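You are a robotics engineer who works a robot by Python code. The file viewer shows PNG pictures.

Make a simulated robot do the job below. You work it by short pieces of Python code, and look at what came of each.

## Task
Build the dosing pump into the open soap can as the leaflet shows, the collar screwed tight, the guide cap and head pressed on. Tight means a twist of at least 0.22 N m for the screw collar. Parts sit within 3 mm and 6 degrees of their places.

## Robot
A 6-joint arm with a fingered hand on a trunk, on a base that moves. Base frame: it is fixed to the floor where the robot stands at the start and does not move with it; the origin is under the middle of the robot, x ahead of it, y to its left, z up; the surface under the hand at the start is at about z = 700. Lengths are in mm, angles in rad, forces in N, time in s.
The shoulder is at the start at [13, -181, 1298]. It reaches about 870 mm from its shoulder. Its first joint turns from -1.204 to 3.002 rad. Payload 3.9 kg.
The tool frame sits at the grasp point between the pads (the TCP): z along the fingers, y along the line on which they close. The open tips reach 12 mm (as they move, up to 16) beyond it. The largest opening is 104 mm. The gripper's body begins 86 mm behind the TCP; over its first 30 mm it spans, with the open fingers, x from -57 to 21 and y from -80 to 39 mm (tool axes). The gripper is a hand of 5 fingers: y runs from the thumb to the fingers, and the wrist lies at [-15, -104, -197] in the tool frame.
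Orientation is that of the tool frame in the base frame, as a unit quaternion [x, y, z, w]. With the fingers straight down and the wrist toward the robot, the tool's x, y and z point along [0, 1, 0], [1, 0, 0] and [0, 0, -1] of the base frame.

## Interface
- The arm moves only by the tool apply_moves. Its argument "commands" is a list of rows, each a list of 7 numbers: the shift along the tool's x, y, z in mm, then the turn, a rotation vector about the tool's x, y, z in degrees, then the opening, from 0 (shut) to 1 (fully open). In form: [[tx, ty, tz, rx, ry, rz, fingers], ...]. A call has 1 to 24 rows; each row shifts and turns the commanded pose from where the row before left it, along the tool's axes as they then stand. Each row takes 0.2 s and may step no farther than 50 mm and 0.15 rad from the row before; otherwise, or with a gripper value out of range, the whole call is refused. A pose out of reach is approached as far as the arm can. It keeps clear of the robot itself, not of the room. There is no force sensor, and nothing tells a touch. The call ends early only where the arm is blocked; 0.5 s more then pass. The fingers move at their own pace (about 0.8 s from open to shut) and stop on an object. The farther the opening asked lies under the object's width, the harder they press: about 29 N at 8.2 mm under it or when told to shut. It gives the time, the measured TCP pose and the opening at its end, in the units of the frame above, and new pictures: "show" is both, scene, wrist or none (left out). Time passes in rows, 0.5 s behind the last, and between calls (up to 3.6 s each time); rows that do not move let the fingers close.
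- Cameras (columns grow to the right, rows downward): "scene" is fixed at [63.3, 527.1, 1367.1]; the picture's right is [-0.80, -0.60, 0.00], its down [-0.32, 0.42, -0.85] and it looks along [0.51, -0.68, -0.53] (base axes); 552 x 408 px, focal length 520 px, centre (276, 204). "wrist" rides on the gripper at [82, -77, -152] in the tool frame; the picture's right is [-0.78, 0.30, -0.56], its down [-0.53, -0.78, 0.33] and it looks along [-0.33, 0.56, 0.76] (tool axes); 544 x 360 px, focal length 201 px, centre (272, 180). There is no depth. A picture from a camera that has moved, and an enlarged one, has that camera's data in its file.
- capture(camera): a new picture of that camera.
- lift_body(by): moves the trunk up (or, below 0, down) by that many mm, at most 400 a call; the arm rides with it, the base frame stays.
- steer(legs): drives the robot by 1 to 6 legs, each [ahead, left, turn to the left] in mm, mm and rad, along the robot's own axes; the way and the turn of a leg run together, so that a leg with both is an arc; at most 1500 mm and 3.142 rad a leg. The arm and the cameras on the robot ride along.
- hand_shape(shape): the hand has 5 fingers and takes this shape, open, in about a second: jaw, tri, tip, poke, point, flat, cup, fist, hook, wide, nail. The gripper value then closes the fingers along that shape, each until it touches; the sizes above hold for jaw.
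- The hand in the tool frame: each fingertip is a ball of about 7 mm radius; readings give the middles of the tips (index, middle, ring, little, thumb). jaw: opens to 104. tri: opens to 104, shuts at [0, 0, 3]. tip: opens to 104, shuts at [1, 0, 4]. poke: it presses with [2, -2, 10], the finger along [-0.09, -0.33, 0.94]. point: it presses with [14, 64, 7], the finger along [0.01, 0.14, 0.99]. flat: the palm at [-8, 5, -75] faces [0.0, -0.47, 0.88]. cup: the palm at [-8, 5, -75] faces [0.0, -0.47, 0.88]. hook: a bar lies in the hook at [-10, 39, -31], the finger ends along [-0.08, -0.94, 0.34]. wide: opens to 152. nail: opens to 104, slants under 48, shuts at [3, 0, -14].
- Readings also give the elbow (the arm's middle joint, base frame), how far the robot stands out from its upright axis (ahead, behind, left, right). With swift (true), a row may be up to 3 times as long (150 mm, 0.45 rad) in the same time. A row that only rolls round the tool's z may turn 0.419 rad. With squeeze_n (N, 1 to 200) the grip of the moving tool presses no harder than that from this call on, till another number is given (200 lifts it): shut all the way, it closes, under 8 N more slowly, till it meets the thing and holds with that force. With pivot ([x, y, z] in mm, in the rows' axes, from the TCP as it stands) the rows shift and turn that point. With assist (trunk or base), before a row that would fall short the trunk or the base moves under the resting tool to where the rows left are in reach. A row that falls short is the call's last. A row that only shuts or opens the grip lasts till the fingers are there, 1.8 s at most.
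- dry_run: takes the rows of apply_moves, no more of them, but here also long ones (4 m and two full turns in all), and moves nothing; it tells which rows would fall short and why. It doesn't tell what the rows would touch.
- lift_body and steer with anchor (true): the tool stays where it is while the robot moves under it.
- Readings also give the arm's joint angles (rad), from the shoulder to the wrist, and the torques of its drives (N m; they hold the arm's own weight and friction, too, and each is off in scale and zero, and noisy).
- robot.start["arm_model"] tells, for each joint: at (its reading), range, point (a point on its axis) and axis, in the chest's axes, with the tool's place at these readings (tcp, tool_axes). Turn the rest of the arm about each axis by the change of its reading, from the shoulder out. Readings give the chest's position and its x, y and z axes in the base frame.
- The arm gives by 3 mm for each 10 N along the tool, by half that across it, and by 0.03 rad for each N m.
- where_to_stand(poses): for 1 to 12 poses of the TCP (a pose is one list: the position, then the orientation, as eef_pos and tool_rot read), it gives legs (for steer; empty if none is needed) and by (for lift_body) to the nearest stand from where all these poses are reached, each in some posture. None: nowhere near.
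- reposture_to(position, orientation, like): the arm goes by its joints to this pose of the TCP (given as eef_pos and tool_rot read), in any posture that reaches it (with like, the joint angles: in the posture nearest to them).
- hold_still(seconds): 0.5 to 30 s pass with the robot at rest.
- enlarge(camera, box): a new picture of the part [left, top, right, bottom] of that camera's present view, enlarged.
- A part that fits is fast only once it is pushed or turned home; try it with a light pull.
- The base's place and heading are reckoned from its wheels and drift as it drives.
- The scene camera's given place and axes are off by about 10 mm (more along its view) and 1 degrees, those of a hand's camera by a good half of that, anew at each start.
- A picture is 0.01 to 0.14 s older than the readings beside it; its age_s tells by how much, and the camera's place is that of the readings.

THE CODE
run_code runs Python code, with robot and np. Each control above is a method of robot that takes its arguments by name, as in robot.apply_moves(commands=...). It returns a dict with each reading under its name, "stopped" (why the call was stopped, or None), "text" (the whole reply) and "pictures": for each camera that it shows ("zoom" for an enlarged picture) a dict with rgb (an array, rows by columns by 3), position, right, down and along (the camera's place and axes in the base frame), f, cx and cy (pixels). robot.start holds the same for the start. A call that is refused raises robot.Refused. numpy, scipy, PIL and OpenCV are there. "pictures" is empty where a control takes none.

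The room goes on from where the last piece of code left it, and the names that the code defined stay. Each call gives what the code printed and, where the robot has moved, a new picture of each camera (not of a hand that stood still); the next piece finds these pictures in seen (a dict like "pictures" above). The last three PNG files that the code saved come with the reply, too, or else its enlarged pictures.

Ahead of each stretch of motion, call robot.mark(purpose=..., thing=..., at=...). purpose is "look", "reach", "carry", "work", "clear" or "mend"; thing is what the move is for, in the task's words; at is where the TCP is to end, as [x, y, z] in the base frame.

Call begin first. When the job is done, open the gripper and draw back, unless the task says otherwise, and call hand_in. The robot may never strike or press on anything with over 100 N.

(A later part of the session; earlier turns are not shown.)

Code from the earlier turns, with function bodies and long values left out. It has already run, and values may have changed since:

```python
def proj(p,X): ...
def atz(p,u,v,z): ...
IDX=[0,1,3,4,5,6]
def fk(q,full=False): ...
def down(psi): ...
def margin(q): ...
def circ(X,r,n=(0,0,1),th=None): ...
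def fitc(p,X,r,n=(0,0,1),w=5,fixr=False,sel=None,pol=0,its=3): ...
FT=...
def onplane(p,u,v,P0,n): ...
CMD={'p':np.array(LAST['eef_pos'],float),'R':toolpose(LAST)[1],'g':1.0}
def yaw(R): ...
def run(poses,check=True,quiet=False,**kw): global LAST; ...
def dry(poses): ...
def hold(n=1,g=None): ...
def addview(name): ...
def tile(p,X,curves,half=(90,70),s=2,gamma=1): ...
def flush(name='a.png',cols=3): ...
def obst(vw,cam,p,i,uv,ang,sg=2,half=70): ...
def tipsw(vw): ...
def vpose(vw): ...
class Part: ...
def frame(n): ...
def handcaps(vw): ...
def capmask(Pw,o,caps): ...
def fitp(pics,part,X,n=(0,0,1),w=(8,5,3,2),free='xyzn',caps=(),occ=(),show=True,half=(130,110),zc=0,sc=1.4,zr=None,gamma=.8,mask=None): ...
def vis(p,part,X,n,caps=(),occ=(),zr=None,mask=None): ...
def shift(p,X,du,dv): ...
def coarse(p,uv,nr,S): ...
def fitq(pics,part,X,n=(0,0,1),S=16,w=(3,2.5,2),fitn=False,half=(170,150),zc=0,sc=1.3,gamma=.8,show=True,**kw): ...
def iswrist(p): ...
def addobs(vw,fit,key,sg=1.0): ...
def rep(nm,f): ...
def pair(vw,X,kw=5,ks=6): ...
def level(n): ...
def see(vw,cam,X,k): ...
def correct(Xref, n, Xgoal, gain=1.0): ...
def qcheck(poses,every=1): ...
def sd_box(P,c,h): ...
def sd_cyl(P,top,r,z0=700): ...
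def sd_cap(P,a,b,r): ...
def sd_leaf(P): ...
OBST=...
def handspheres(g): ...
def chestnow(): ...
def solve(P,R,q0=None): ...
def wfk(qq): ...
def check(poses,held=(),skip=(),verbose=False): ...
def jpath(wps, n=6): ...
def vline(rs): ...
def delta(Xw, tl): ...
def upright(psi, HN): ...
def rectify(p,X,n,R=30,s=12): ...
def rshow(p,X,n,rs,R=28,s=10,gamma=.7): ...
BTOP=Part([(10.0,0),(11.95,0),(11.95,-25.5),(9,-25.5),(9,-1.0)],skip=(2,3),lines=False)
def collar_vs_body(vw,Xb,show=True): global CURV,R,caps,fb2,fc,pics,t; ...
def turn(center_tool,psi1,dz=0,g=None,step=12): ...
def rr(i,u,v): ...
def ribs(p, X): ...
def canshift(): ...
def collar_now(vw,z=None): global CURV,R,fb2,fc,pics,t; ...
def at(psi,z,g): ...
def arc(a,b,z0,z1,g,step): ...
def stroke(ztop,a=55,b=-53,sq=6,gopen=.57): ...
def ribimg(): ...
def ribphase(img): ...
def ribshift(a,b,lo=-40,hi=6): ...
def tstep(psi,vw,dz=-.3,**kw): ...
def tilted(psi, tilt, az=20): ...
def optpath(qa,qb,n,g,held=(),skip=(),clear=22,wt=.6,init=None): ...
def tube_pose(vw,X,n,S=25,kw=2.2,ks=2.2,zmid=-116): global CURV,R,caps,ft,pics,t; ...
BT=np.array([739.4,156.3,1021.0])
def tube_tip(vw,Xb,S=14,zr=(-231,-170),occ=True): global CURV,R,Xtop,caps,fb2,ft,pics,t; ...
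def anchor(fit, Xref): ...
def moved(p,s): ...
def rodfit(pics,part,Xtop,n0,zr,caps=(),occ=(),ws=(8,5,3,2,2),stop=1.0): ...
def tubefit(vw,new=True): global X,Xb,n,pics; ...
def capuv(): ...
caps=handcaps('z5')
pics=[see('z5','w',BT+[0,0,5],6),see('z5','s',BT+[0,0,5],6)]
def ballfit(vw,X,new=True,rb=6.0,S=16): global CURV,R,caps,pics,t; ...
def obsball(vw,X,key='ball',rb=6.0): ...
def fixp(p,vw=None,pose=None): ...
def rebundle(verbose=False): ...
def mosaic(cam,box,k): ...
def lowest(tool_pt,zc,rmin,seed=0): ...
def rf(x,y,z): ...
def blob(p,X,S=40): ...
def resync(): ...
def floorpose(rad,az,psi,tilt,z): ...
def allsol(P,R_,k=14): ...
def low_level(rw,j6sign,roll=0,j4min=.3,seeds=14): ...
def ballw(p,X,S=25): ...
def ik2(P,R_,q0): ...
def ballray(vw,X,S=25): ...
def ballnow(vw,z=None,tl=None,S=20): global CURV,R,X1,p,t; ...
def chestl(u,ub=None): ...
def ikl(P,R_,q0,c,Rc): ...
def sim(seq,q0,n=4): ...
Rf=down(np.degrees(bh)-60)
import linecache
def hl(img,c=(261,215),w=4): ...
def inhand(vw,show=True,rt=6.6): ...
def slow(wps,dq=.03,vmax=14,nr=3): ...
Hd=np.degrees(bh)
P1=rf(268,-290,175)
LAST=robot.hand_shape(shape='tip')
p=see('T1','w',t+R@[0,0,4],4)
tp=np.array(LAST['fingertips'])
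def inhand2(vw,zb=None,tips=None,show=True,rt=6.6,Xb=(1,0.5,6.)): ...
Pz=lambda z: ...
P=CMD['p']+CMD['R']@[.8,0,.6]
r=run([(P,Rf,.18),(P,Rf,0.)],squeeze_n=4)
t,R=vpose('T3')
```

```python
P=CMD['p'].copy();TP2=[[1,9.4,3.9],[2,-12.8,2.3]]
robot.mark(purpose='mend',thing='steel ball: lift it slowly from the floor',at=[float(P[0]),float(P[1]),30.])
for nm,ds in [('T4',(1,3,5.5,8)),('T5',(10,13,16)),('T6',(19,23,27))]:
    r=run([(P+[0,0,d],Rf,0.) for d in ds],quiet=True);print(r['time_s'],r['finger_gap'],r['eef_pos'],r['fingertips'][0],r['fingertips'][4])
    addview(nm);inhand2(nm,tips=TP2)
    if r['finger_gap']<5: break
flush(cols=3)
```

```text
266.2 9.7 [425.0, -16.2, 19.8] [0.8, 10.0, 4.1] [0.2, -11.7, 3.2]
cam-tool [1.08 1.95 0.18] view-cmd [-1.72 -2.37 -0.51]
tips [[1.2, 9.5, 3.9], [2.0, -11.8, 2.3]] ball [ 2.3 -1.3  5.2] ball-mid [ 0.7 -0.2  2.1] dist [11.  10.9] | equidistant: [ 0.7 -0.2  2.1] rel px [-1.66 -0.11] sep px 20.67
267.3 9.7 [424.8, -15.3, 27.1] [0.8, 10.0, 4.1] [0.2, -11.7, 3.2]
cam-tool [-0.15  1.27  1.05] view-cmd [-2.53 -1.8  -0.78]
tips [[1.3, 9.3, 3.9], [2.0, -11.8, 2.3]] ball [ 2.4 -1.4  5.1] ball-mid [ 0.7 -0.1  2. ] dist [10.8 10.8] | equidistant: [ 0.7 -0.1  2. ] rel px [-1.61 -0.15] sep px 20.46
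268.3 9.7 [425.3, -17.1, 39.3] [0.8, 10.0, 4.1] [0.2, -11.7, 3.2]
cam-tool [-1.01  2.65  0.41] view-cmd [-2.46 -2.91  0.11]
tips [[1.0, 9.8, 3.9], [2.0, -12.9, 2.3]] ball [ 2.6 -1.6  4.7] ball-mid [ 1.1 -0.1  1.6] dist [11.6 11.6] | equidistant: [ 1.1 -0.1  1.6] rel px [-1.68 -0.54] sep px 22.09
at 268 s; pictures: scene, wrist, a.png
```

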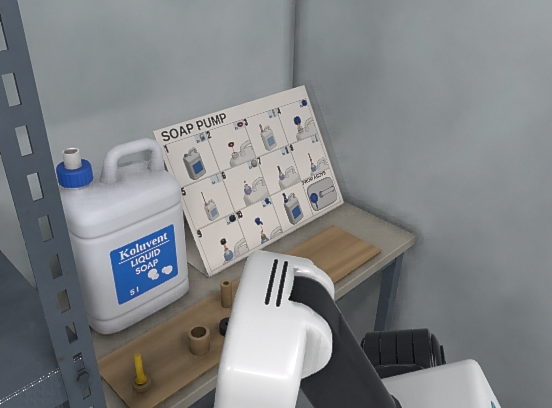

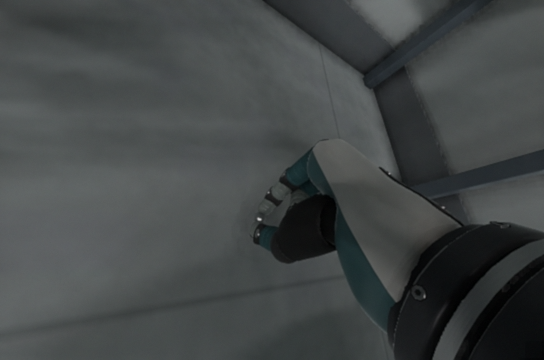

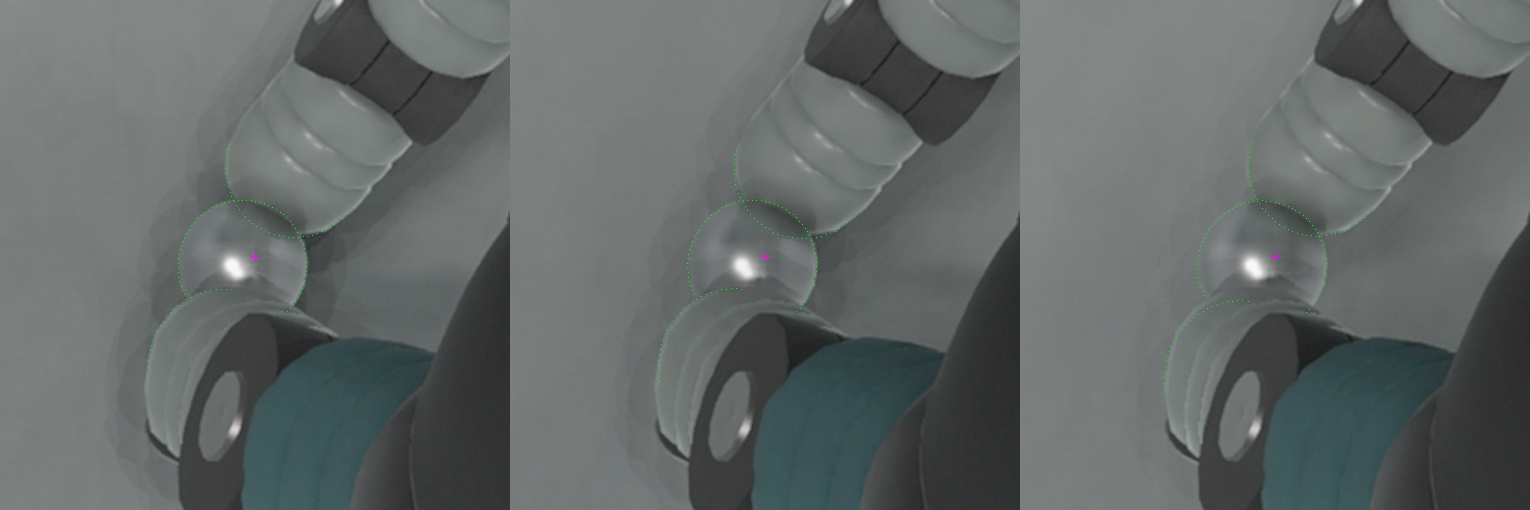

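```python
inhand2('T6',zb=5.,tips=TP2,show=False)
ps_=slow([(CMD['p']+[-2,5,30],Hd-64,None),(P1,Hd-78,None)],dq=.06);print(len(ps_),set(a[2] for a in ps_))
robot.mark(purpose='mend',thing='steel ball: lift it from the floor',at=[float(x) for x in P1])
r=run(ps_)
addview('T7');inhand2('T7',zb=5.,tips=TP2);flush(cols=1)
```

```text
tips [[1.0, 9.8, 3.9], [2.0, -11.8, 2.3]] ball [ 2.4 -1.5  5. ] ball-mid [ 0.9 -0.5  1.9] dist [11.5 10.7] | equidistant: [ 0.6 -0.2  2.6] rel px [-1.85  0.06] sep px 20.88
16 {0.0}
t 272.1 cmd [383.09  21.71 175.  ] err [-2.49 -3.41  0.4 ] rot err [0.18 0.19 0.03] yaw -50.0 gap 9.7 stopped None
 tips [0.8, 10.0, 4.1] [-7.6, -2.6, -54.4] [0.2, -11.7, 3.2] q [-0.079, 0.199, 0.0, 1.787, 2.615, 1.155, -1.442] tau [-2.94, 1.66, -0.15, 5.52, -0.04, 0.13, 0.03] chest [106.9, 201.5, 859.8]
cam-tool [ 0.02  2.36 -0.08] view-cmd [-2.48 -2.22  0.36]
tips [[1.1, 10.3, 3.9], [1.6, -11.9, 2.3]] ball [ 2.4 -1.5  5. ] ball-mid [ 1.  -0.7  1.9] dist [11.9 10.8] | equidistant: [ 0.5 -0.2  3. ] rel px [-2.02  0.15] sep px 21.56
at 272 s; pictures: scene, wrist, a.png
```

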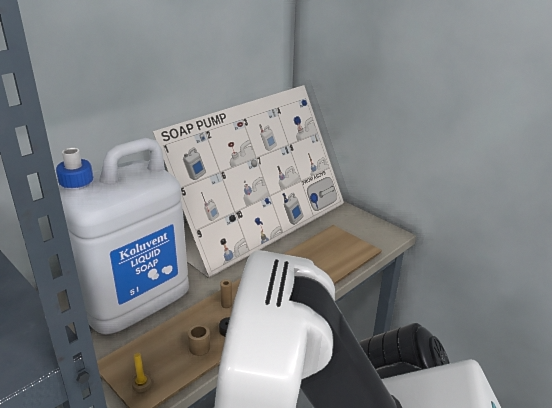

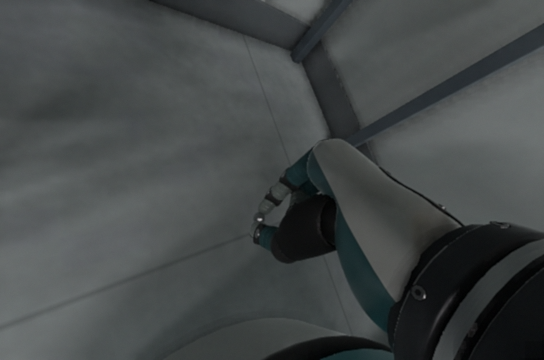

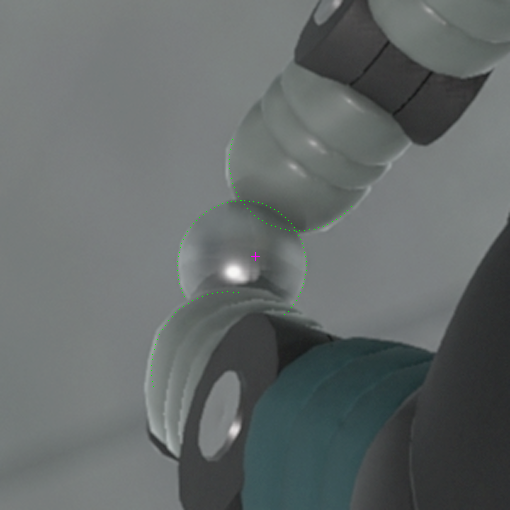

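```python
robot.mark(purpose='mend',thing='steel ball: raise the trunk to work height',at=[float(P1[0]),float(P1[1]),625.])
LAST=robot.lift_body(by=400);print(LAST['stopped'],LAST['finger_gap'],LAST['eef_pos'])
if not LAST['stopped'] and LAST['finger_gap']>6:
    LAST=robot.lift_body(by=50)
print(LAST['text']);resync();CMD['R']=down(yaw(CMD['R']))
addview('T8');inhand2('T8',zb=5.,tips=TP2);flush(cols=1)
```

```text
None 9.7 [380.8, 16.6, 574.5]
time_s: 278.8
eef_pos: [380.9, 18.1, 623.7]
tool_rot: [0.94, 0.342, 0.003, -0.001]
finger_gap: 9.7
shape: tip
fingertips: [[0.8, 10.0, 4.1], [-7.6, -2.6, -54.4], [-25.3, -5.7, -62.2], [-35.3, -6.4, -67.3], [0.2, -11.7, 3.2]]
joint angles: [-0.173, 0.127, 0.0, 1.293, 2.55, 1.068, -1.47]
joint torques: [4.89, 1.75, -0.3, 5.89, -0.02, 0.18, -0.01]
elbow: [100.1, -53.0, 1018.5]
trunk travel left (down, up): [-450.0, 7.0]
robot x, y, heading: [10.4, 152.2, 0.488]
stands out: [295.0, 307.0, 284.0, 338.0]
chest position: [-15.5, 134.5, 1345.5]
chest axes: [[0.882, 0.4712, 0.0], [-0.4712, 0.882, 0.0023], [0.0011, -0.002, 1.0]]
cam-tool [0.26 2.22 0.45] view-cmd [0.13 1.11 0.22]
tips [[1.1, 9.9, 3.9], [1.7, -11.9, 2.3]] ball [ 2.4 -1.4  5. ] ball-mid [ 1.  -0.4  1.9] dist [11.4 10.9] | equidistant: [ 0.8 -0.1  2.4] rel px [-1.89 -0.13] sep px 21.24
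at 279 s; pictures: scene, wrist, a.png
```

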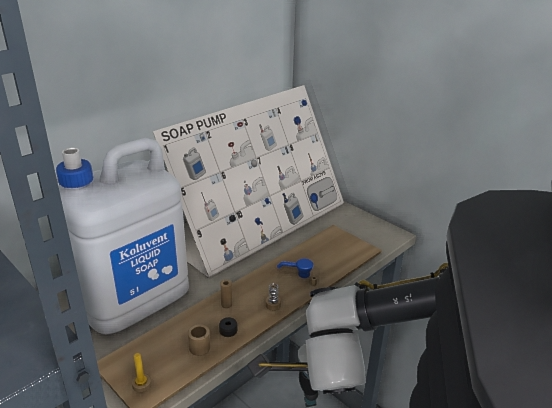

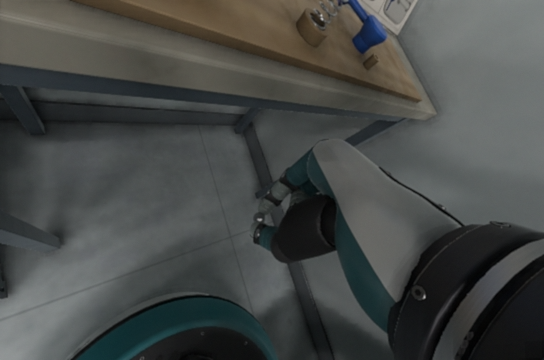

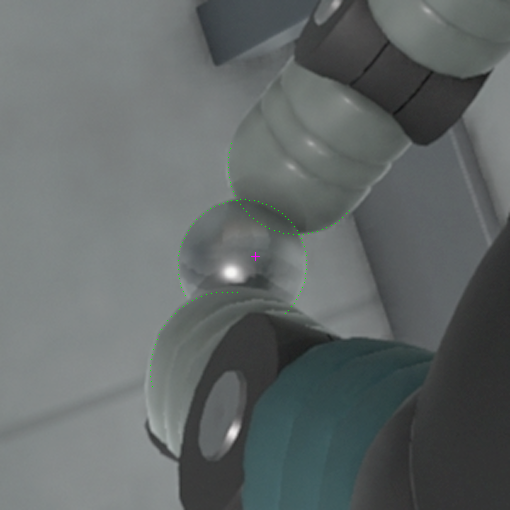

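```python
BTn=BT+[-0.5,2.5,0]
for yy in (-25,-32,-40,-48,-55):
    qq,e=ik2(BTn+[0,0,18],down(yy),[.9,.15,0,1.1,2.6,1.6,-2.2]);print(yy,qq[IDX],round(e,1),np.round(margin(qq),2))
wps=[((392,35,760),-52,None),((470,85,895),-52,None),((600,135,1005),-50,None),((690,153,1048),-47,None),(BTn+[-3,0,29],-45,None)]
ps_=slow(wps,dq=.07,vmax=20);check(ps_,verbose=False)
check(ps_[::3],verbose=True)
```

```text
-25 [ 0.86  0.27  1.12  2.86  1.52 -2.43] 4.5 [ 0.   95.18]
-32 [ 0.89  0.25  1.09  2.82  1.56 -2.33] 0.0 [ 0.05 89.94]
-40 [ 0.93  0.22  1.02  2.73  1.6  -2.2 ] 0.0 [ 0.13 80.23]
-48 [ 0.99  0.2   0.92  2.66  1.64 -2.07] 0.0 [ 0.2  67.89]
-55 [ 1.05  0.18  0.81  2.61  1.66 -1.95] 0.0 [ 0.25 54.18]
38 rows; unreachable 0 margin [ 0.02 77.11] max dq 0.07 {'neck': (17, 34), 'table': (32, 2)}
0 [381.  18. 628.] -50 tilt 0 [-0.17  0.13  1.3   2.56  1.08 -1.48] 0 [  0.3  105.06]
1 [382.  21. 664.] -51 tilt 0 [-0.23  0.15  1.48  2.61  1.19 -1.54] 0 [  0.25 114.62]
2 [386.  27. 715.] -51 tilt 0 [-0.27  0.17  1.69  2.65  1.35 -1.61] 0 [  0.21 114.86]
3 [394.  38. 772.] -52 tilt 0 [-0.27  0.19  1.88  2.68  1.53 -1.68] 0 [  0.18 103.13]
4 [417.  55. 824.] -52 tilt 0 [-0.2   0.19  1.99  2.69  1.69 -1.77] 0 [ 0.17 91.48]
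5 [450.  74. 870.] -52 tilt 0 [-0.07  0.19  2.02  2.68  1.81 -1.86] 0 [ 0.18 85.1 ]
6 [486.  93. 913.] -52 tilt 0 [ 0.08  0.19  2.    2.67  1.91 -1.95] 0 [ 0.09 83.02]
7 [527. 111. 952.] -51 tilt 0 [ 0.24  0.19  1.93  2.65  1.97 -2.03] 0 [ 0.04 86.8 ]
8 [572. 127. 987.] -50 tilt 0 [ 0.41  0.19  1.8   2.65  1.98 -2.09] 0 [ 0.02 96.64]
9 [ 621.  140. 1018.] -49 tilt 0 [ 0.58  0.19  1.62  2.65  1.95 -2.13] 0 [  0.05 111.39]
10 [ 668.  149. 1043.] -48 tilt 0 [ 0.74  0.2   1.42  2.67  1.88 -2.15] 0 [  0.13 116.59]
11 [ 706.  155. 1049.] -46 tilt 0 [ 0.86  0.21  1.21  2.68  1.77 -2.15] 0 [ 0.18 98.06]
12 [ 733.  158. 1050.] -45 tilt 0 [ 0.95  0.21  1.03  2.69  1.67 -2.14] 0 [ 0.18 79.49]
13 rows; unreachable 0 margin [ 0.02 79.49] max dq 0.21 {'neck': (18, 12), 'table': (32, 0)}
at 279 s; pictures: none, as the robot has not moved
```

```python
Pend=BTn+[0,0,25]-down(-45)@[1.5,-1,0]
wps=[((394,35,750),-52,None),((480,85,862),-52,None),((605,135,985),-50,None),((690,153,1040),-47,None),(Pend,-45,None)]
ps_=slow(wps,dq=.065,vmax=20);check(ps_);r=dry(ps_)
assert 'every row' in r['text']
robot.mark(purpose='carry',thing='steel ball',at=[float(x) for x in Pend])
r=run(ps_[:19],quiet=True);print(r['finger_gap'],r['eef_pos'])
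addview('T9');b,T=inhand2('T9',zb=5.,tips=TP2)
if r['finger_gap']>7 and np.linalg.norm(b[:2]-[2.4,-1.4])<1.2 and not r['stopped']:
    r=run(ps_[19:])
    addview('T10');b,T=inhand2('T10',zb=5.,tips=TP2)
flush(cols=2)
```

```text
38 rows; unreachable 0 margin [ 0.09 74.92] max dq 0.06 {'can': (36, 26), 'neck': (12, 33), 'table': (32, 2)}
38 rows; dry: every row is in reach
fingertips at the last pose, as now bent (base frame): [[746.0, 152.0, 1044.0], [730.0, 155.0, 1103.0], [716.0, 145.0, 1110.0], [708.0, 138.0, 1115.0], [730.0, 167.0, 1045.0]]
9.7 [505.1, 98.4, 891.5]
cam-tool [ 1.03  1.27 -0.44] view-cmd [-0.15  1.78  0.47]
tips [[1.1, 9.8, 3.9], [1.8, -11.5, 2.3]] ball [ 2.5 -1.3  5. ] ball-mid [ 1.1 -0.5  1.9] dist [11.3 10.5] | equidistant: [ 0.8 -0.2  2.6] rel px [-2.02 -0.03] sep px 20.63
t 288.7 cmd [ 738.55  157.03 1046.  ] err [-0.05  0.47  0.3 ] rot err [ 0.3  -0.12  0.03] yaw -45.0 gap 9.7 stopped None
 tips [0.8, 10.0, 4.1] [-7.6, -2.6, -54.4] [0.2, -11.7, 3.2] q [0.949, 0.211, 0.0, 1.03, 2.691, 1.67, -2.136] tau [28.06, 1.36, -0.16, 6.96, 0.02, -0.53, -0.02] chest [-11.1, 136.5, 1345.9]
cam-tool [-0.34  1.12 -0.86] view-cmd [-0.22  1.03 -0.13]
tips [[1.0, 9.8, 3.9], [2.1, -11.7, 2.3]] ball [ 2.7 -1.5  5. ] ball-mid [ 1.2 -0.6  1.9] dist [11.5 10.5] | equidistant: [ 0.7 -0.2  2.8] rel px [-2.09  0.01] sep px 20.73
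at 289 s; pictures: scene, wrist, a.png
```

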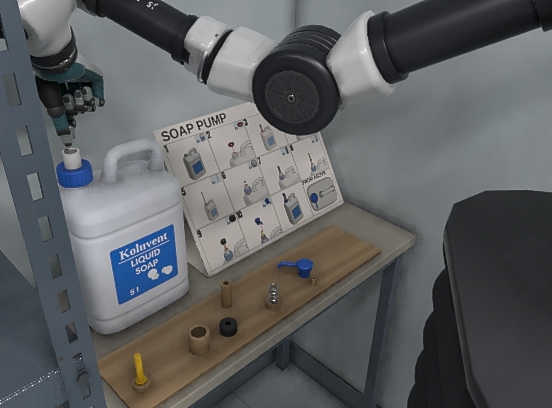

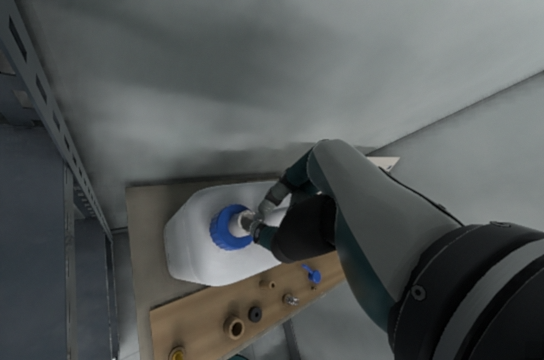

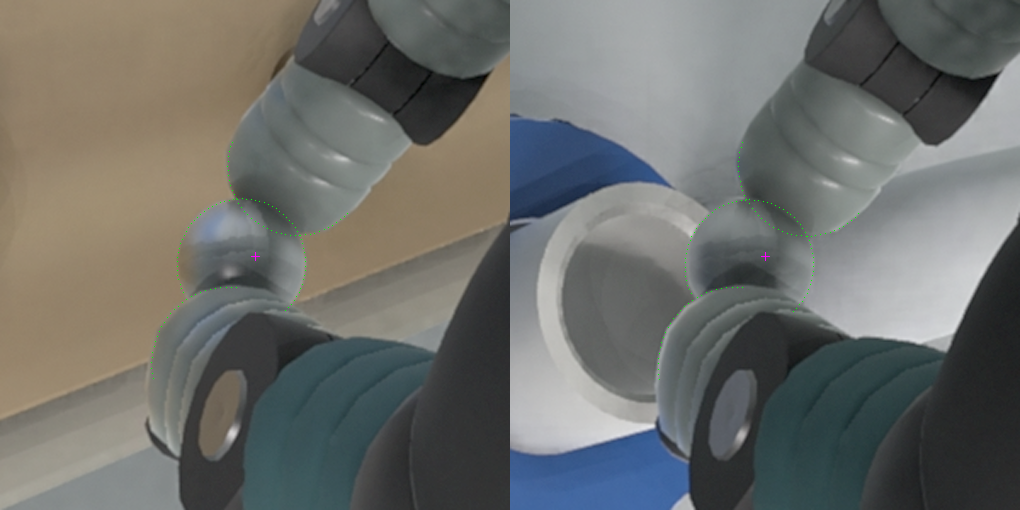

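```python
def caps2(vw):
    t,R=vpose(vw);tp=np.array(LAST['fingertips']);caps=[]
    a=tp[0];k=np.array([a[0],min(a[1]+20,46),a[2]-30]);caps+=[(a,k,8),(k,np.array([a[0],28,-82]),11)]
    a=tp[4];k=np.array([0,a[1]-8,-22]);caps+=[(a,k,9.5),(k,np.array([0,-32,-65]),14)]
    return [(t+R@a,t+R@b,r) for a,b,r in caps]
_hc=handcaps
handcaps=lambda vw:caps2(vw) if LAST['shape']=='tip' else _hc(vw)
t,R=vpose('T10');CURV='T10'
Xb=ballfit('T10',t+R@[2.3,-1.3,5.5],new=False,S=14)
fb=fitq(pics,BTOP,BTn,S=16,caps=caps+[(Xb,Xb+[0,0,.1],6.5)],half=(160,130),sc=1.6);rep('body',fb);d=Xb-fb['X'];print('ball - mouth',d)
flush(cols=2)
```

```text
numpy/_core/fromnumeric.py:3860: RuntimeWarning: Mean of empty slice.
  return _methods._mean(a, axis=axis, dtype=dtype,
numpy/_core/_methods.py:144: RuntimeWarning: invalid value encountered in scalar divide
  ret = ret.dtype.type(ret / rcount)
ball [ 739.1   160.56 1040.28] [0.11 0.11] in hand [ 2.28 -1.21  5.61]
body [ 738.86  158.26 1020.55] tilt [0. 0.] miss [2.31 2.31] res 0.23
ball - mouth [ 0.24  2.31 19.73]
at 289 s; pictures: a.png
```

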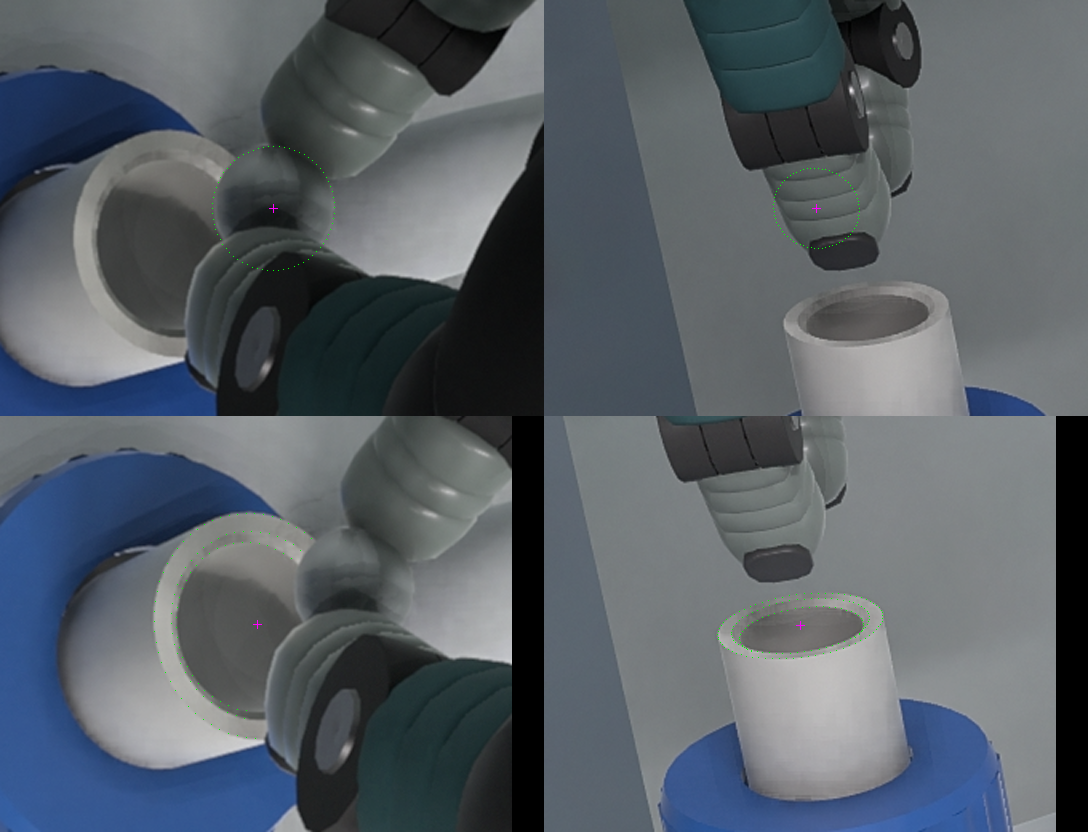

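```python
pw_,ps_c=fb['pics'];Xb=t+R@[2.3,-1.3,5.5]
for z in (1019,1021,1023):
    M_=atz(pw_,*fb['uv'][0],z);print(z,'mouth',M_,'ball-mouth',Xb-M_)
M_=atz(pw_,*fb['uv'][0],1021);sh=M_-atz(ps_c,*fb['uv'][1],1021);print('scene shift',sh, anchor(fb,M_)[1])
pS=moved(see('T10','s',M_+[0,0,15],6),anchor(fb,M_)[1])
tips_=[t+R@np.array(x) for x in ([1.0,9.8,3.9],[2.0,-11.7,2.6])]
tile(pS,M_+[0,0,15],[circ(x,6.6,x-pS['position']) for x in tips_]+[circ(M_,11.95),circ(Xb,6,Xb-pS['position'])],(130,130),3);flush(cols=1)
```

```text
1019 mouth [ 739.39  159.96 1019.  ] ball-mouth [-0.34  0.68 21.39]
1021 mouth [ 739.38  161.09 1021.  ] ball-mouth [-0.33 -0.45 19.39]
1023 mouth [ 739.38  162.23 1023.  ] ball-mouth [-0.33 -1.59 17.39]
scene shift [-0.28  5.52  0.  ] [ 1.87  4.34 -1.06]
at 289 s; pictures: a.png
```

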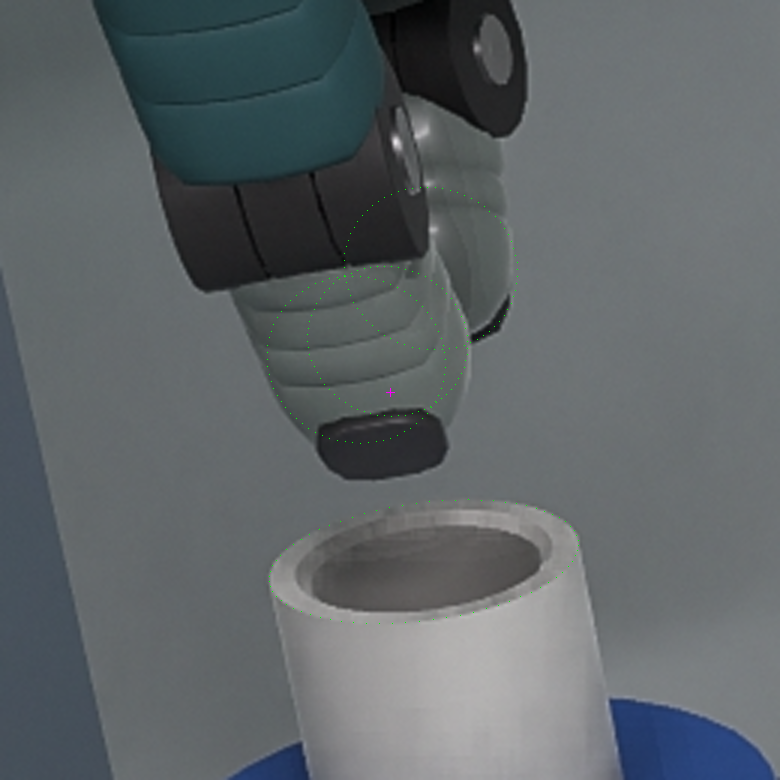

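```python
P=CMD['p'].copy();d=np.array([.3,.3,-11.3])
robot.mark(purpose='carry',thing='steel ball',at=[float(x) for x in P+d])
r=run([(P+d*u,CMD['R'],0.) for u in (.3,.65,.9,1)])
addview('T11');CURV='T11';t,R=vpose('T11');b,T=inhand2('T11',zb=5.5,tips=TP2,show=False);Xb=t+R@b
pics=[see('T11','w',M_,6),moved(see('T11','s',M_,6),sh)];caps=handcaps('T11')
fb=fitq(pics,BTOP,M_,S=10,caps=caps+[(Xb,Xb+[0,0,.1],6.5)],half=(160,130),sc=1.6);rep('body',fb)
print('ball-mouth',Xb-atz(pics[0],*fb['uv'][0],1021));flush(cols=2)
```

```text
t 289.7 cmd [ 738.85  157.33 1034.7 ] err [-0.95  1.77  1.4 ] rot err [0.36 0.03 0.03] yaw -45.0 gap 9.7 stopped None
 tips [0.8, 10.0, 4.1] [-7.6, -2.6, -54.4] [0.2, -11.7, 3.2] q [0.941, 0.209, 0.0, 1.011, 2.691, 1.646, -2.124] tau [28.02, 1.3, -0.05, 6.93, 0.0, -0.73, 0.08] chest [-11.1, 136.5, 1345.9]
cam-tool [ 1.06  0.85 -1.52] view-cmd [-0.42  2.19  0.64]
tips [[1.3, 9.4, 3.9], [2.1, -11.7, 2.3]] ball [ 2.5 -1.3  5.5] ball-mid [ 0.9 -0.1  2.4] dist [10.9 10.9] | equidistant: [ 0.9 -0.1  2.4] rel px [-1.97 -0.14] sep px 20.38
body [ 739.22  161.63 1020.9 ] tilt [0. 0.] miss [0.46 0.46] res 0.24
ball-mouth [-0.01  0.04  8.86]
at 290 s; pictures: scene, wrist, a.png
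```

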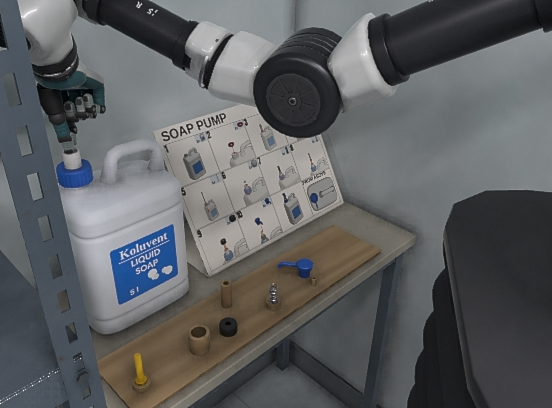

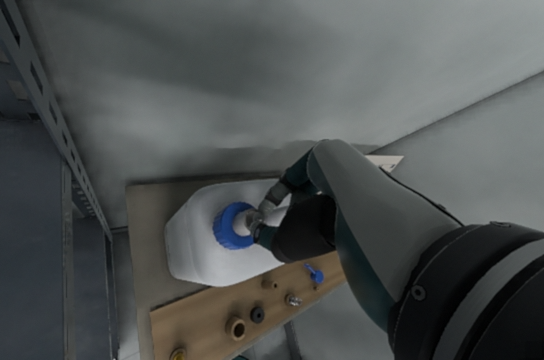

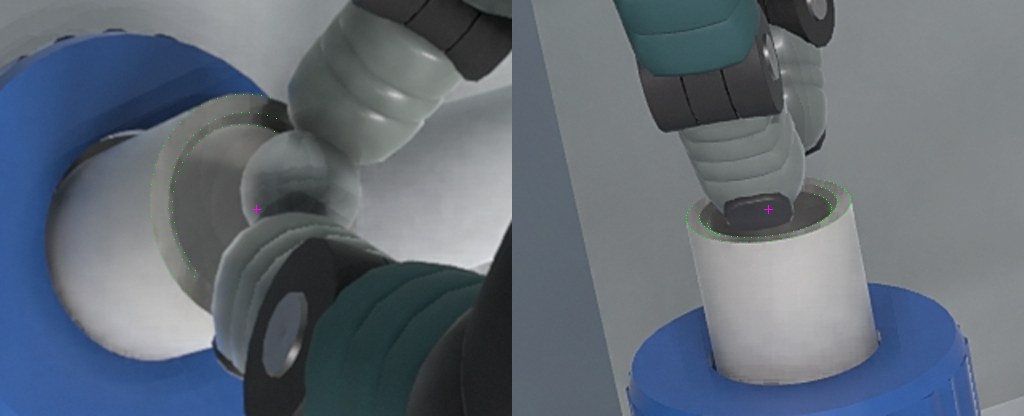

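```python
robot.mark(purpose='clear',thing='steel ball',at=[float(x) for x in CMD['p']])
r=run(hold(1,.16)+hold(1,.22))
addview('T12');pics=[see('T12','w',M_,5),moved(see('T12','s',M_,5),sh)]
for p in pics: tile(p,M_,[],(250,170),1.4,.8)
flush(cols=2);M_=np.array([739.3,161.4,1021.]);CMDatM=CMD['p'].copy()
```

```text
t 291.4 cmd [ 738.85  157.33 1034.7 ] err [-0.45  1.47  1.7 ] rot err [ 0.3  -0.12  0.03] yaw -45.0 gap 23.8 stopped None
 tips [0.1, 18.7, 3.6] [-8.1, -4.5, -47.9] [-0.4, -19.2, 3.4] q [0.942, 0.209, 0.0, 1.009, 2.691, 1.646, -2.124] tau [28.2, 1.26, -0.26, 6.87, -0.05, -0.51, 0.03] chest [-11.1, 136.5, 1345.9]
cam-tool [ 1.06  0.77 -1.54] view-cmd [0.09 1.86 0.93]
at 291 s; pictures: scene, wrist, a.png
```

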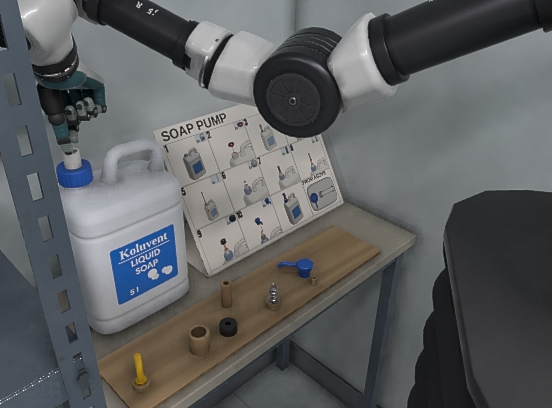

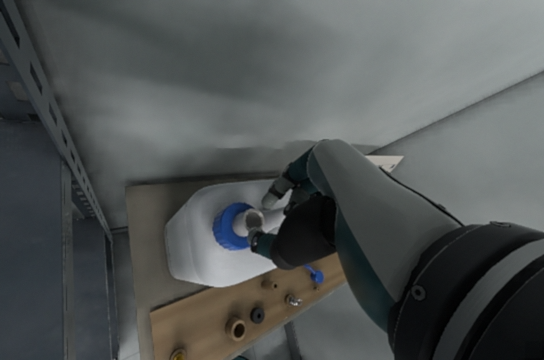

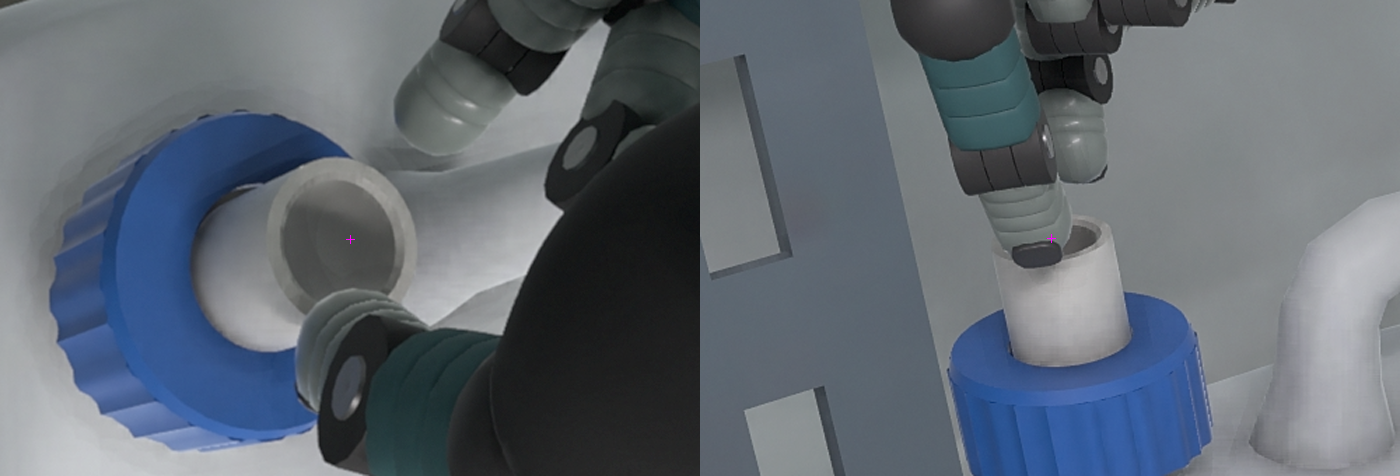

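```python
SH=np.array([0,3.,0])
qn=np.array([.3,.2,0,1.8,0,-1.3,0.])
def scan(nm,P,yaws,q0=qn):
    out=[]
    for y in yaws:
        qq,e=ik2(np.array(P,float),down(y),q0);m=margin(qq);el=chestnow()[1]@fk(qq,True)[2][2]+chestnow()[0]
        out.append('%d:%s'%(y,'%.2f/%d'%m if e<1 else 'X'))
    print(nm,' '.join(out))
Y=range(-60,121,15)
scan('spring',FT['spring']+SH,Y);scan('spring+70',FT['spring']+SH+[0,0,70],Y)
scan('piston',FT['piston']+SH,Y);scan('piston+60',FT['piston']+SH+[0,0,60],Y)
scan('guide',FT['guide']+SH,Y);scan('head',FT['head']+SH,Y);scan('head+60',FT['head']+SH+[0,0,60],Y)
for dz in (10,40,70,100): scan('neck+%d'%dz,M_+[0,0,dz],Y,[.9,.2,0,1.2,0,-1.6,0])
```

```text
spring -60:0.58/115 -45:0.61/111 -30:0.66/104 -15:0.71/96 0:0.78/91 15:0.86/85 30:0.88/75 45:0.92/69 60:0.99/71 75:0.99/75 90:0.78/70 105:0.59/58 120:0.43/43
spring+70 -60:0.48/120 -45:0.63/116 -30:0.72/113 -15:0.74/111 0:0.72/109 15:0.71/101 30:0.72/86 45:0.75/74 60:0.82/72 75:0.92/81 90:0.80/79 105:0.56/75 120:0.35/70
piston -60:0.18/48 -45:0.18/72 -30:0.20/84 -15:0.22/85 0:0.25/83 15:0.29/87 30:0.34/97 45:0.40/105 60:0.46/102 75:0.50/90 90:0.53/71 105:0.53/42 120:X
piston+60 -60:0.15/82 -45:0.15/97 -30:0.16/103 -15:0.18/102 0:0.22/101 15:0.27/106 30:0.33/113 45:0.40/118 60:0.47/118 75:0.52/112 90:0.54/98 105:0.49/79 120:0.39/55
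guide -60:0.40/91 -45:0.42/95 -30:0.45/91 -15:0.49/84 0:0.54/81 15:0.60/84 30:0.67/84 45:0.74/81 60:0.79/80 75:0.81/76 90:0.80/63 105:0.66/40 120:X
head -60:0.80/108 -45:0.84/104 -30:0.88/91 -15:0.86/76 0:0.83/62 15:0.83/51 30:0.86/45 45:0.94/50 60:1.00/52 75:0.78/38 90:X 105:X 120:X
head+60 -60:0.67/111 -45:0.85/112 -30:0.81/109 -15:0.73/91 0:0.69/73 15:0.66/56 30:0.68/45 45:0.74/47 60:0.87/61 75:0.97/59 90:0.72/51 105:0.50/38 120:0.34/20
neck+10 -60:0.36/32 -45:0.41/66 -30:0.44/85 -15:0.47/98 0:0.52/105 15:0.58/106 30:0.64/100 45:0.64/86 60:0.59/67 75:0.54/37 90:X 105:X 120:X
neck+40 -60:0.40/41 -45:0.41/71 -30:0.44/89 -15:0.48/101 0:0.53/107 15:0.59/108 30:0.59/101 45:0.57/89 60:0.52/71 75:0.47/43 90:X 105:X 120:X
neck+70 -60:0.36/46 -45:0.40/74 -30:0.44/91 -15:0.48/102 0:0.52/108 15:0.53/108 30:0.53/102 45:0.50/90 60:0.46/73 75:0.41/47 90:X 105:X 120:X
neck+100 -60:0.31/49 -45:0.35/75 -30:0.40/92 -15:0.44/103 0:0.46/108 15:0.47/108 30:0.46/102 45:0.44/90 60:0.41/74 75:0.36/49 90:X 105:X 120:X
at 291 s; pictures: none, as the robot has not moved
```

```python
def jcheck(qa,qb,g=1.,n=24,pr=False):
    c,Rc=chestnow();S=handspheres(g);mn={};Ps=[]
    for u in np.linspace(0,1,n+1):
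        qq=qa+(qb-qa)*u;P,R=wfk(qq);Ps.append(P);C=P+S[:,:3]@R.T;rad=S[:,3]
        pts=fk(qq,True)[2]@Rc.T+c;w5=pts[4]-fk(qq,True)[3][4]@Rc.T*61
        A_=np.array([pts[2]+(w5-pts[2])*v for v in np.linspace(0,1,7)]);C=np.r_[C,A_];rad=np.r_[rad,[70,55,45,45,45,50,55]]
        for k,f in OBST.items():
            d=(f(C)-rad).min()
            if d<mn.get(k,(1e9,))[0]: mn[k]=(round(d),round(u,2))
        if pr and round(u*n)%3==0: print(round(u,2),P.round(),R[:,2].round(2))
    Ps=np.array(Ps);a,b=Ps[0],Ps[-1];d=(b-a)/np.linalg.norm(b-a);s=np.clip((Ps-a)@d,0,np.linalg.norm(b-a));dev=np.linalg.norm(Ps-a-s[:,None]*d,axis=1).max()
    print('dev %d sink %d'%(dev,min(a[2],b[2])-Ps[:,2].min()),'dq',np.abs(qb-qa).max().round(2),{k:v for k,v in mn.items() if v[0]<70})
q0=np.array(LAST['joint angles'])
PL=np.array([720,50,1045.])
qL,e=ik2(PL,down(-45),q0);print(qL[IDX],e,margin(qL))
for Pa,ya in [(PL,-45),((600,40,990),-50),((520,20,900),-50),((480,0,830),-50),((440,-10,800),-50)]:
    qa,e=ik2(np.array(Pa,float),down(ya),q0);print(Pa,qa[IDX],round(e,1))
    for Pb,yb in [((514,-46,810),-30),((514,-46,810),10),((480,-46,820),-50)]:
        qb,e=ik2(np.array(Pb,float),down(yb),qn);print('   ',Pb,yb,qb[IDX],end=' ');jcheck(qa,qb)
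```

```text
[ 0.76  0.43  1.3   2.86  1.75 -2.21] 9.145054514942606 (np.float64(4.440892098500626e-16), np.float64(105.87583703565036))
[ 720.   50. 1045.] [ 0.76  0.43  1.3   2.86  1.75 -2.21] 9.1
    (514, -46, 810) -30 [-0.2   0.31  1.68 -0.3  -1.18  1.2 ] dev 132 sink 0 dq 3.41 {'can': (-45, np.float64(0.75)), 'handle': (3, np.float64(0.67)), 'neck': (-17, np.float64(0.67)), 'leaf': (64, np.float64(0.04)), 'back': (52, np.float64(0.25)), 'tubestand': (45, np.float64(0.96)), 'spring': (65, np.float64(1.0))}
    (514, -46, 810) 10 [-0.34  0.53  1.76  0.17 -0.81  0.57] dev 131 sink 0 dq 2.78 {'can': (-32, np.float64(0.79)), 'handle': (-10, np.float64(0.58)), 'neck': (26, np.float64(0.71)), 'leaf': (62, np.float64(0.29)), 'back': (56, np.float64(0.25)), 'tubestand': (46, np.float64(1.0)), 'spring': (58, np.float64(0.96))}
    (480, -46, 820) -50 [-0.19  0.21  1.72 -0.43 -1.43  1.46] dev 161 sink 6 dq 3.67 {'can': (-26, np.float64(0.71)), 'handle': (18, np.float64(0.04)), 'neck': (0, np.float64(0.67)), 'leaf': (64, np.float64(0.04)), 'back': (51, np.float64(0.21)), 'tubestand': (38, np.float64(0.92)), 'spring': (48, np.float64(0.96))}
(600, 40, 990) [ 0.38  0.44  1.78  2.86  1.96 -2.03] 13.2
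    (514, -46, 810) -30 [-0.2   0.31  1.68 -0.3  -1.18  1.2 ] dev 195 sink 0 dq 3.23 {'can': (-16, np.float64(0.75)), 'handle': (16, np.float64(0.17)), 'neck': (21, np.float64(0.71)), 'tubestand': (46, np.float64(0.96)), 'spring': (65, np.float64(1.0))}
    (514, -46, 810) 10 [-0.34  0.53  1.76  0.17 -0.81  0.57] dev 178 sink 0 dq 2.77 {'can': (-4, np.float64(0.79)), 'handle': (16, np.float64(0.21)), 'neck': (54, np.float64(0.75)), 'tubestand': (46, np.float64(1.0)), 'spring': (63, np.float64(0.96))}
    (480, -46, 820) -50 [-0.19  0.21  1.72 -0.43 -1.43  1.46] dev 202 sink 4 dq 3.49 {'can': (-5, np.float64(0.71)), 'handle': (20, np.float64(0.17)), 'neck': (34, np.float64(0.67)), 'tubestand': (43, np.float64(0.92)), 'spring': (49, np.float64(0.96))}
(520, 20, 900) [ 0.05  0.42  1.92  2.86  1.83 -1.85] 14.0
    (514, -46, 810) -30 [-0.2   0.31  1.68 -0.3  -1.18  1.2 ] dev 231 sink 0 dq 3.16 {'can': (1, np.float64(0.21)), 'handle': (44, np.float64(0.29)), 'neck': (45, np.float64(0.62)), 'tubestand': (43, np.float64(0.96)), 'spring': (65, np.float64(1.0))}
    (514, -46, 810) 10 [-0.34  0.53  1.76  0.17 -0.81  0.57] dev 210 sink 0 dq 2.69 {'can': (2, np.float64(0.25)), 'handle': (49, np.float64(0.38)), 'tubestand': (46, np.float64(1.0)), 'spring': (63, np.float64(0.96))}
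    (480, -46, 820) -50 [-0.19  0.21  1.72 -0.43 -1.43  1.46] dev 239 sink 7 dq 3.31 {'can': (6, np.float64(0.21)), 'handle': (51, np.float64(0.25)), 'neck': (59, np.float64(0.58)), 'tubestand': (39, np.float64(0.92)), 'spring': (44, np.float64(0.96))}
(480, 0, 830) [-0.12  0.41  1.87  2.86  1.64 -1.73] 10.7
    (514, -46, 810) -30 [-0.2   0.31  1.68 -0.3  -1.18  1.2 ] dev 243 sink 4 dq 3.16 {'can': (15, np.float64(0.62)), 'handle': (36, np.float64(0.38)), 'neck': (58, np.float64(0.54)), 'tubestand': (34, np.float64(0.92)), 'spring': (60, np.float64(0.96))}
    (514, -46, 810) 10 [-0.34  0.53  1.76  0.17 -0.81  0.57] dev 222 sink 0 dq 2.69 {'can': (16, np.float64(0.67)), 'handle': (42, np.float64(0.46)), 'tubestand': (46, np.float64(1.0)), 'spring': (62, np.float64(0.96))}
    (480, -46, 820) -50 [-0.19  0.21  1.72 -0.43 -1.43  1.46] dev 252 sink 15 dq 3.3 {'can': (23, np.float64(0.21)), 'handle': (37, np.float64(0.33)), 'neck': (60, np.float64(0.5)), 'tubestand': (33, np.float64(0.92)), 'spring': (39, np.float64(0.96)), 'bodystand': (60, np.float64(0.83)), 'guide': (63, np.float64(0.88))}
(440, -10, 800) [-0.24  0.41  1.89  2.86  1.56 -1.67] 6.5
    (514, -46, 810) -30 [-0.2   0.31  1.68 -0.3  -1.18  1.2 ] dev 233 sink 0 dq 3.16 {'can': (11, np.float64(0.29)), 'handle': (50, np.float64(0.38)), 'tubestand': (29, np.float64(0.92)), 'spring': (41, np.float64(0.0))}
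    (514, -46, 810) 10 [-0.34  0.53  1.76  0.17 -0.81  0.57] dev 201 sink 0 dq 2.69 {'can': (20, np.float64(0.58)), 'handle': (55, np.float64(0.46)), 'tubestand': (46, np.float64(1.0)), 'spring': (41, np.float64(0.0))}
    (480, -46, 820) -50 [-0.19  0.21  1.72 -0.43 -1.43  1.46] dev 256 sink 0 dq 3.3 {'can': (3, np.float64(0.29)), 'handle': (56, np.float64(0.33)), 'tubestand': (32, np.float64(0.88)), 'spring': (37, np.float64(0.96)), 'bodystand': (52, np.float64(0.83)), 'guide': (57, np.float64(0.88))}
at 291 s; pictures: none, as the robot has not moved
```

```python
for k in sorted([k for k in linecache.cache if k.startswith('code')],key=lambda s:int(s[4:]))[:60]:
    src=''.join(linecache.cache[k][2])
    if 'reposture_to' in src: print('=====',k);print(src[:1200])
qp=np.array([.1,.2,0,1.7,2.6,1.4,-1.5]);Y=range(-135,-20,10)
scan('spring',FT['spring']+SH,Y,qp);scan('spring+70',FT['spring']+SH+[0,0,70],Y,qp)
scan('piston',FT['piston']+SH,Y,qp);scan('piston+60',FT['piston']+SH+[0,0,60],Y,qp)
scan('guide',FT['guide']+SH,Y,qp);scan('head',FT['head']+SH,Y,qp);scan('head+60',FT['head']+SH+[0,0,60],Y,qp)
for dz in (10,40,70,100): scan('neck+%d'%dz,M_+[0,0,dz],Y,[.9,.2,0,1.2,2.6,1.6,-2])
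```

```text
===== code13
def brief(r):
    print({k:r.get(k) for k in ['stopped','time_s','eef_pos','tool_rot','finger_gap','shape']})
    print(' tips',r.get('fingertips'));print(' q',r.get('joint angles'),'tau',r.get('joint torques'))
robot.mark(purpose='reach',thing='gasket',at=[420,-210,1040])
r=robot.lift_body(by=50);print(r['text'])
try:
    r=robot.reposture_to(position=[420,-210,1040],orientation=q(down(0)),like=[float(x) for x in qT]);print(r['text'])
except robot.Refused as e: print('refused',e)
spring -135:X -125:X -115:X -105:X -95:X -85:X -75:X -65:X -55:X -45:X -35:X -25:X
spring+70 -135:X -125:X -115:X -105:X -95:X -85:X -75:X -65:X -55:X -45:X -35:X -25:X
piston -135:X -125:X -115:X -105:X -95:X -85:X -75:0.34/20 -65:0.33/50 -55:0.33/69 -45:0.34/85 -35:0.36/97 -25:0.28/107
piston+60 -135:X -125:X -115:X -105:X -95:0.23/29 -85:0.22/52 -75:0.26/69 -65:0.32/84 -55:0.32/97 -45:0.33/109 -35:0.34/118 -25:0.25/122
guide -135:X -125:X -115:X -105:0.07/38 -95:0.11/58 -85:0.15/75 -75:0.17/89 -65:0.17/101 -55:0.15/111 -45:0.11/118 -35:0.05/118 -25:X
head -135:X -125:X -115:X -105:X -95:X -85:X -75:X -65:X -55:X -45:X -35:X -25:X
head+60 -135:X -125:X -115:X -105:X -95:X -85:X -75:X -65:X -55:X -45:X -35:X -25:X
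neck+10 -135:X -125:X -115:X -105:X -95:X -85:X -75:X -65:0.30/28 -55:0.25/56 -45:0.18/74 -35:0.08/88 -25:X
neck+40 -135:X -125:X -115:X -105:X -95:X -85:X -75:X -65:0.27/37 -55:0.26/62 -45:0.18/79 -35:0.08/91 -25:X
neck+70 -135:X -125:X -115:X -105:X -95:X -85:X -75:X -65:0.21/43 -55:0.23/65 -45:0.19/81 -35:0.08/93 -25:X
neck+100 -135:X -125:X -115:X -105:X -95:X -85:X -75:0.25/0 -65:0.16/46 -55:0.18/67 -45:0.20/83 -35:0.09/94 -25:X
at 291 s; pictures: none, as the robot has not moved
```

```python
for y in (-55,-62,-70,-78):
    off=down(y)@[82,-77,0];Pq=np.r_[(M_-off)[:2]+[-8,8],1045];qq,e=ik2(Pq,down(y),q0);print(y,Pq.round(),qq[IDX],round(e,1),np.round(margin(qq),2))
def jscore(qa,qb,g=.3,n=14):
    c,Rc=chestnow();S=handspheres(g);m=1e9;Ps=[];mk=None
    for u in np.linspace(0,1,n+1):
        qq=qa+(qb-qa)*u;P,R=wfk(qq);Ps.append(P);C=P+S[:,:3]@R.T
        for k in ('can','handle','neck','leaf','back','right','rack','table'):
            d=(OBST[k](C)-S[:,3]).min()
            if d<m: m=d;mk=k
    Ps=np.array(Ps);a,b=Ps[0],Ps[-1];L=np.linalg.norm(b-a)+1e-6;d=(b-a)/L;s=np.clip((Ps-a)@d,0,L);dev=np.linalg.norm(Ps-a-s[:,None]*d,axis=1).max()
    return m,mk,dev,np.linalg.norm(np.diff(Ps,axis=0),axis=1).sum(),min(a[2],b[2])-Ps[:,2].min()
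As=[];Bs=[]
for Pa in [(700,70,1045),(640,90,1020),(560,80,950),(500,60,880),(450,50,840),(420,40,800),(500,120,880)]:
    for y in (-65,-50):
        qa,e=ik2(np.array(Pa,float),down(y),q0)
        if e<1 and margin(qa)[0]>.05: As.append((Pa,y,qa))
for Pb in [(514,-46,820),(470,-60,820),(430,-80,820),(470,-120,830),(400,-40,820),(430,-60,900),(400,-120,860)]:
    for y in (-20,10,40,60):
        qb,e=ik2(np.array(Pb,float),down(y),qn)
        if e<1: Bs.append((Pb,y,qb))
res=[]
for Pa,ya,qa in As:
    for Pb,yb,qb in Bs:
        s=jscore(qa,qb);tot=np.linalg.norm(np.array(Pa)-[703,60,1045])+s[3]+np.linalg.norm(np.array(Pb)-[514,-46,760])
        res.append((round(s[0]),s[1],round(s[2]),round(tot),round(s[4]),Pa,ya,Pb,yb,round(np.abs(qb-qa).max(),2)))
for x in sorted([x for x in res if x[2]<198],key=lambda x:-x[0])[:25]: print(x)
```

```text
-55 [ 708.   59. 1045.] [ 0.77  0.41  1.3   2.82  1.85 -2.07] 0.0 [  0.04 105.3 ]
-62 [ 695.   63. 1045.] [ 0.77  0.38  1.32  2.76  1.93 -1.99] 0.0 [  0.08 105.5 ]
-70 [ 681.   69. 1045.] [ 0.78  0.34  1.31  2.69  2.01 -1.88] 2.8 [  0.  104.7]
-78 [ 667.   77. 1045.] [ 0.81  0.3   1.25  2.64  2.01 -1.77] 22.5 [ 0.   98.52]
(70, 'can', 192, 1201, 0, (420, 40, 800), -65, (430, -60, 900), 10, np.float64(2.99))
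(69, 'can', 178, 1148, 0, (420, 40, 800), -50, (430, -60, 900), 10, np.float64(3.17))
(65, 'can', 196, 1019, 0, (420, 40, 800), -50, (400, -40, 820), 40, np.float64(2.31))
(63, 'can', 157, 934, 0, (420, 40, 800), -50, (470, -120, 830), 40, np.float64(1.97))
(62, 'can', 183, 970, 0, (420, 40, 800), -50, (430, -80, 820), 40, np.float64(2.19))
(59, 'can', 133, 847, 0, (420, 40, 800), -50, (470, -120, 830), 60, np.float64(1.99))
(59, 'can', 187, 982, 0, (420, 40, 800), -50, (400, -40, 820), 60, np.float64(2.11))
(57, 'can', 170, 983, 0, (420, 40, 800), -65, (470, -120, 830), 40, np.float64(2.03))
(57, 'can', 168, 909, 0, (420, 40, 800), -50, (430, -80, 820), 60, np.float64(2.0))
(56, 'can', 145, 890, 0, (420, 40, 800), -65, (470, -120, 830), 60, np.float64(2.15))
(53, 'can', 187, 1033, 0, (420, 40, 800), -50, (470, -120, 830), 10, np.float64(2.76))
(50, 'can', 184, 956, 0, (420, 40, 800), -65, (430, -80, 820), 60, np.float64(2.16))
(49, 'can', 197, 960, 0, (450, 50, 840), -50, (430, -80, 820), 40, np.float64(2.23))
(47, 'can', 191, 1008, 0, (450, 50, 840), -50, (400, -40, 820), 40, np.float64(2.35))
(45, 'can', 182, 923, 0, (450, 50, 840), -50, (470, -120, 830), 40, np.float64(2.0))
(41, 'can', 170, 868, 0, (450, 50, 840), -65, (470, -120, 830), 60, np.float64(2.26))
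(40, 'can', 155, 827, 0, (450, 50, 840), -50, (470, -120, 830), 60, np.float64(2.11))
(39, 'can', 184, 967, 0, (450, 50, 840), -50, (400, -40, 820), 60, np.float64(2.23))
(38, 'can', 185, 944, 0, (420, 40, 800), -50, (470, -60, 820), 40, np.float64(2.16))
(36, 'can', 188, 839, 0, (500, 60, 880), -65, (470, -120, 830), 60, np.float64(2.33))
(36, 'can', 181, 894, 0, (450, 50, 840), -50, (430, -80, 820), 60, np.float64(2.12))
(32, 'can', 186, 859, 0, (500, 120, 880), -65, (470, -120, 830), 60, np.float64(2.31))
(32, 'can', 193, 911, 0, (500, 120, 880), -50, (470, -120, 830), 40, np.float64(2.13))
(30, 'can', 195, 1017, 0, (500, 60, 880), -65, (400, -40, 820), 40, np.float64(2.49))
(29, 'can', 175, 903, 0, (420, 40, 800), -50, (470, -60, 820), 60, np.float64(2.22))
at 291 s; pictures: none, as the robot has not moved
```

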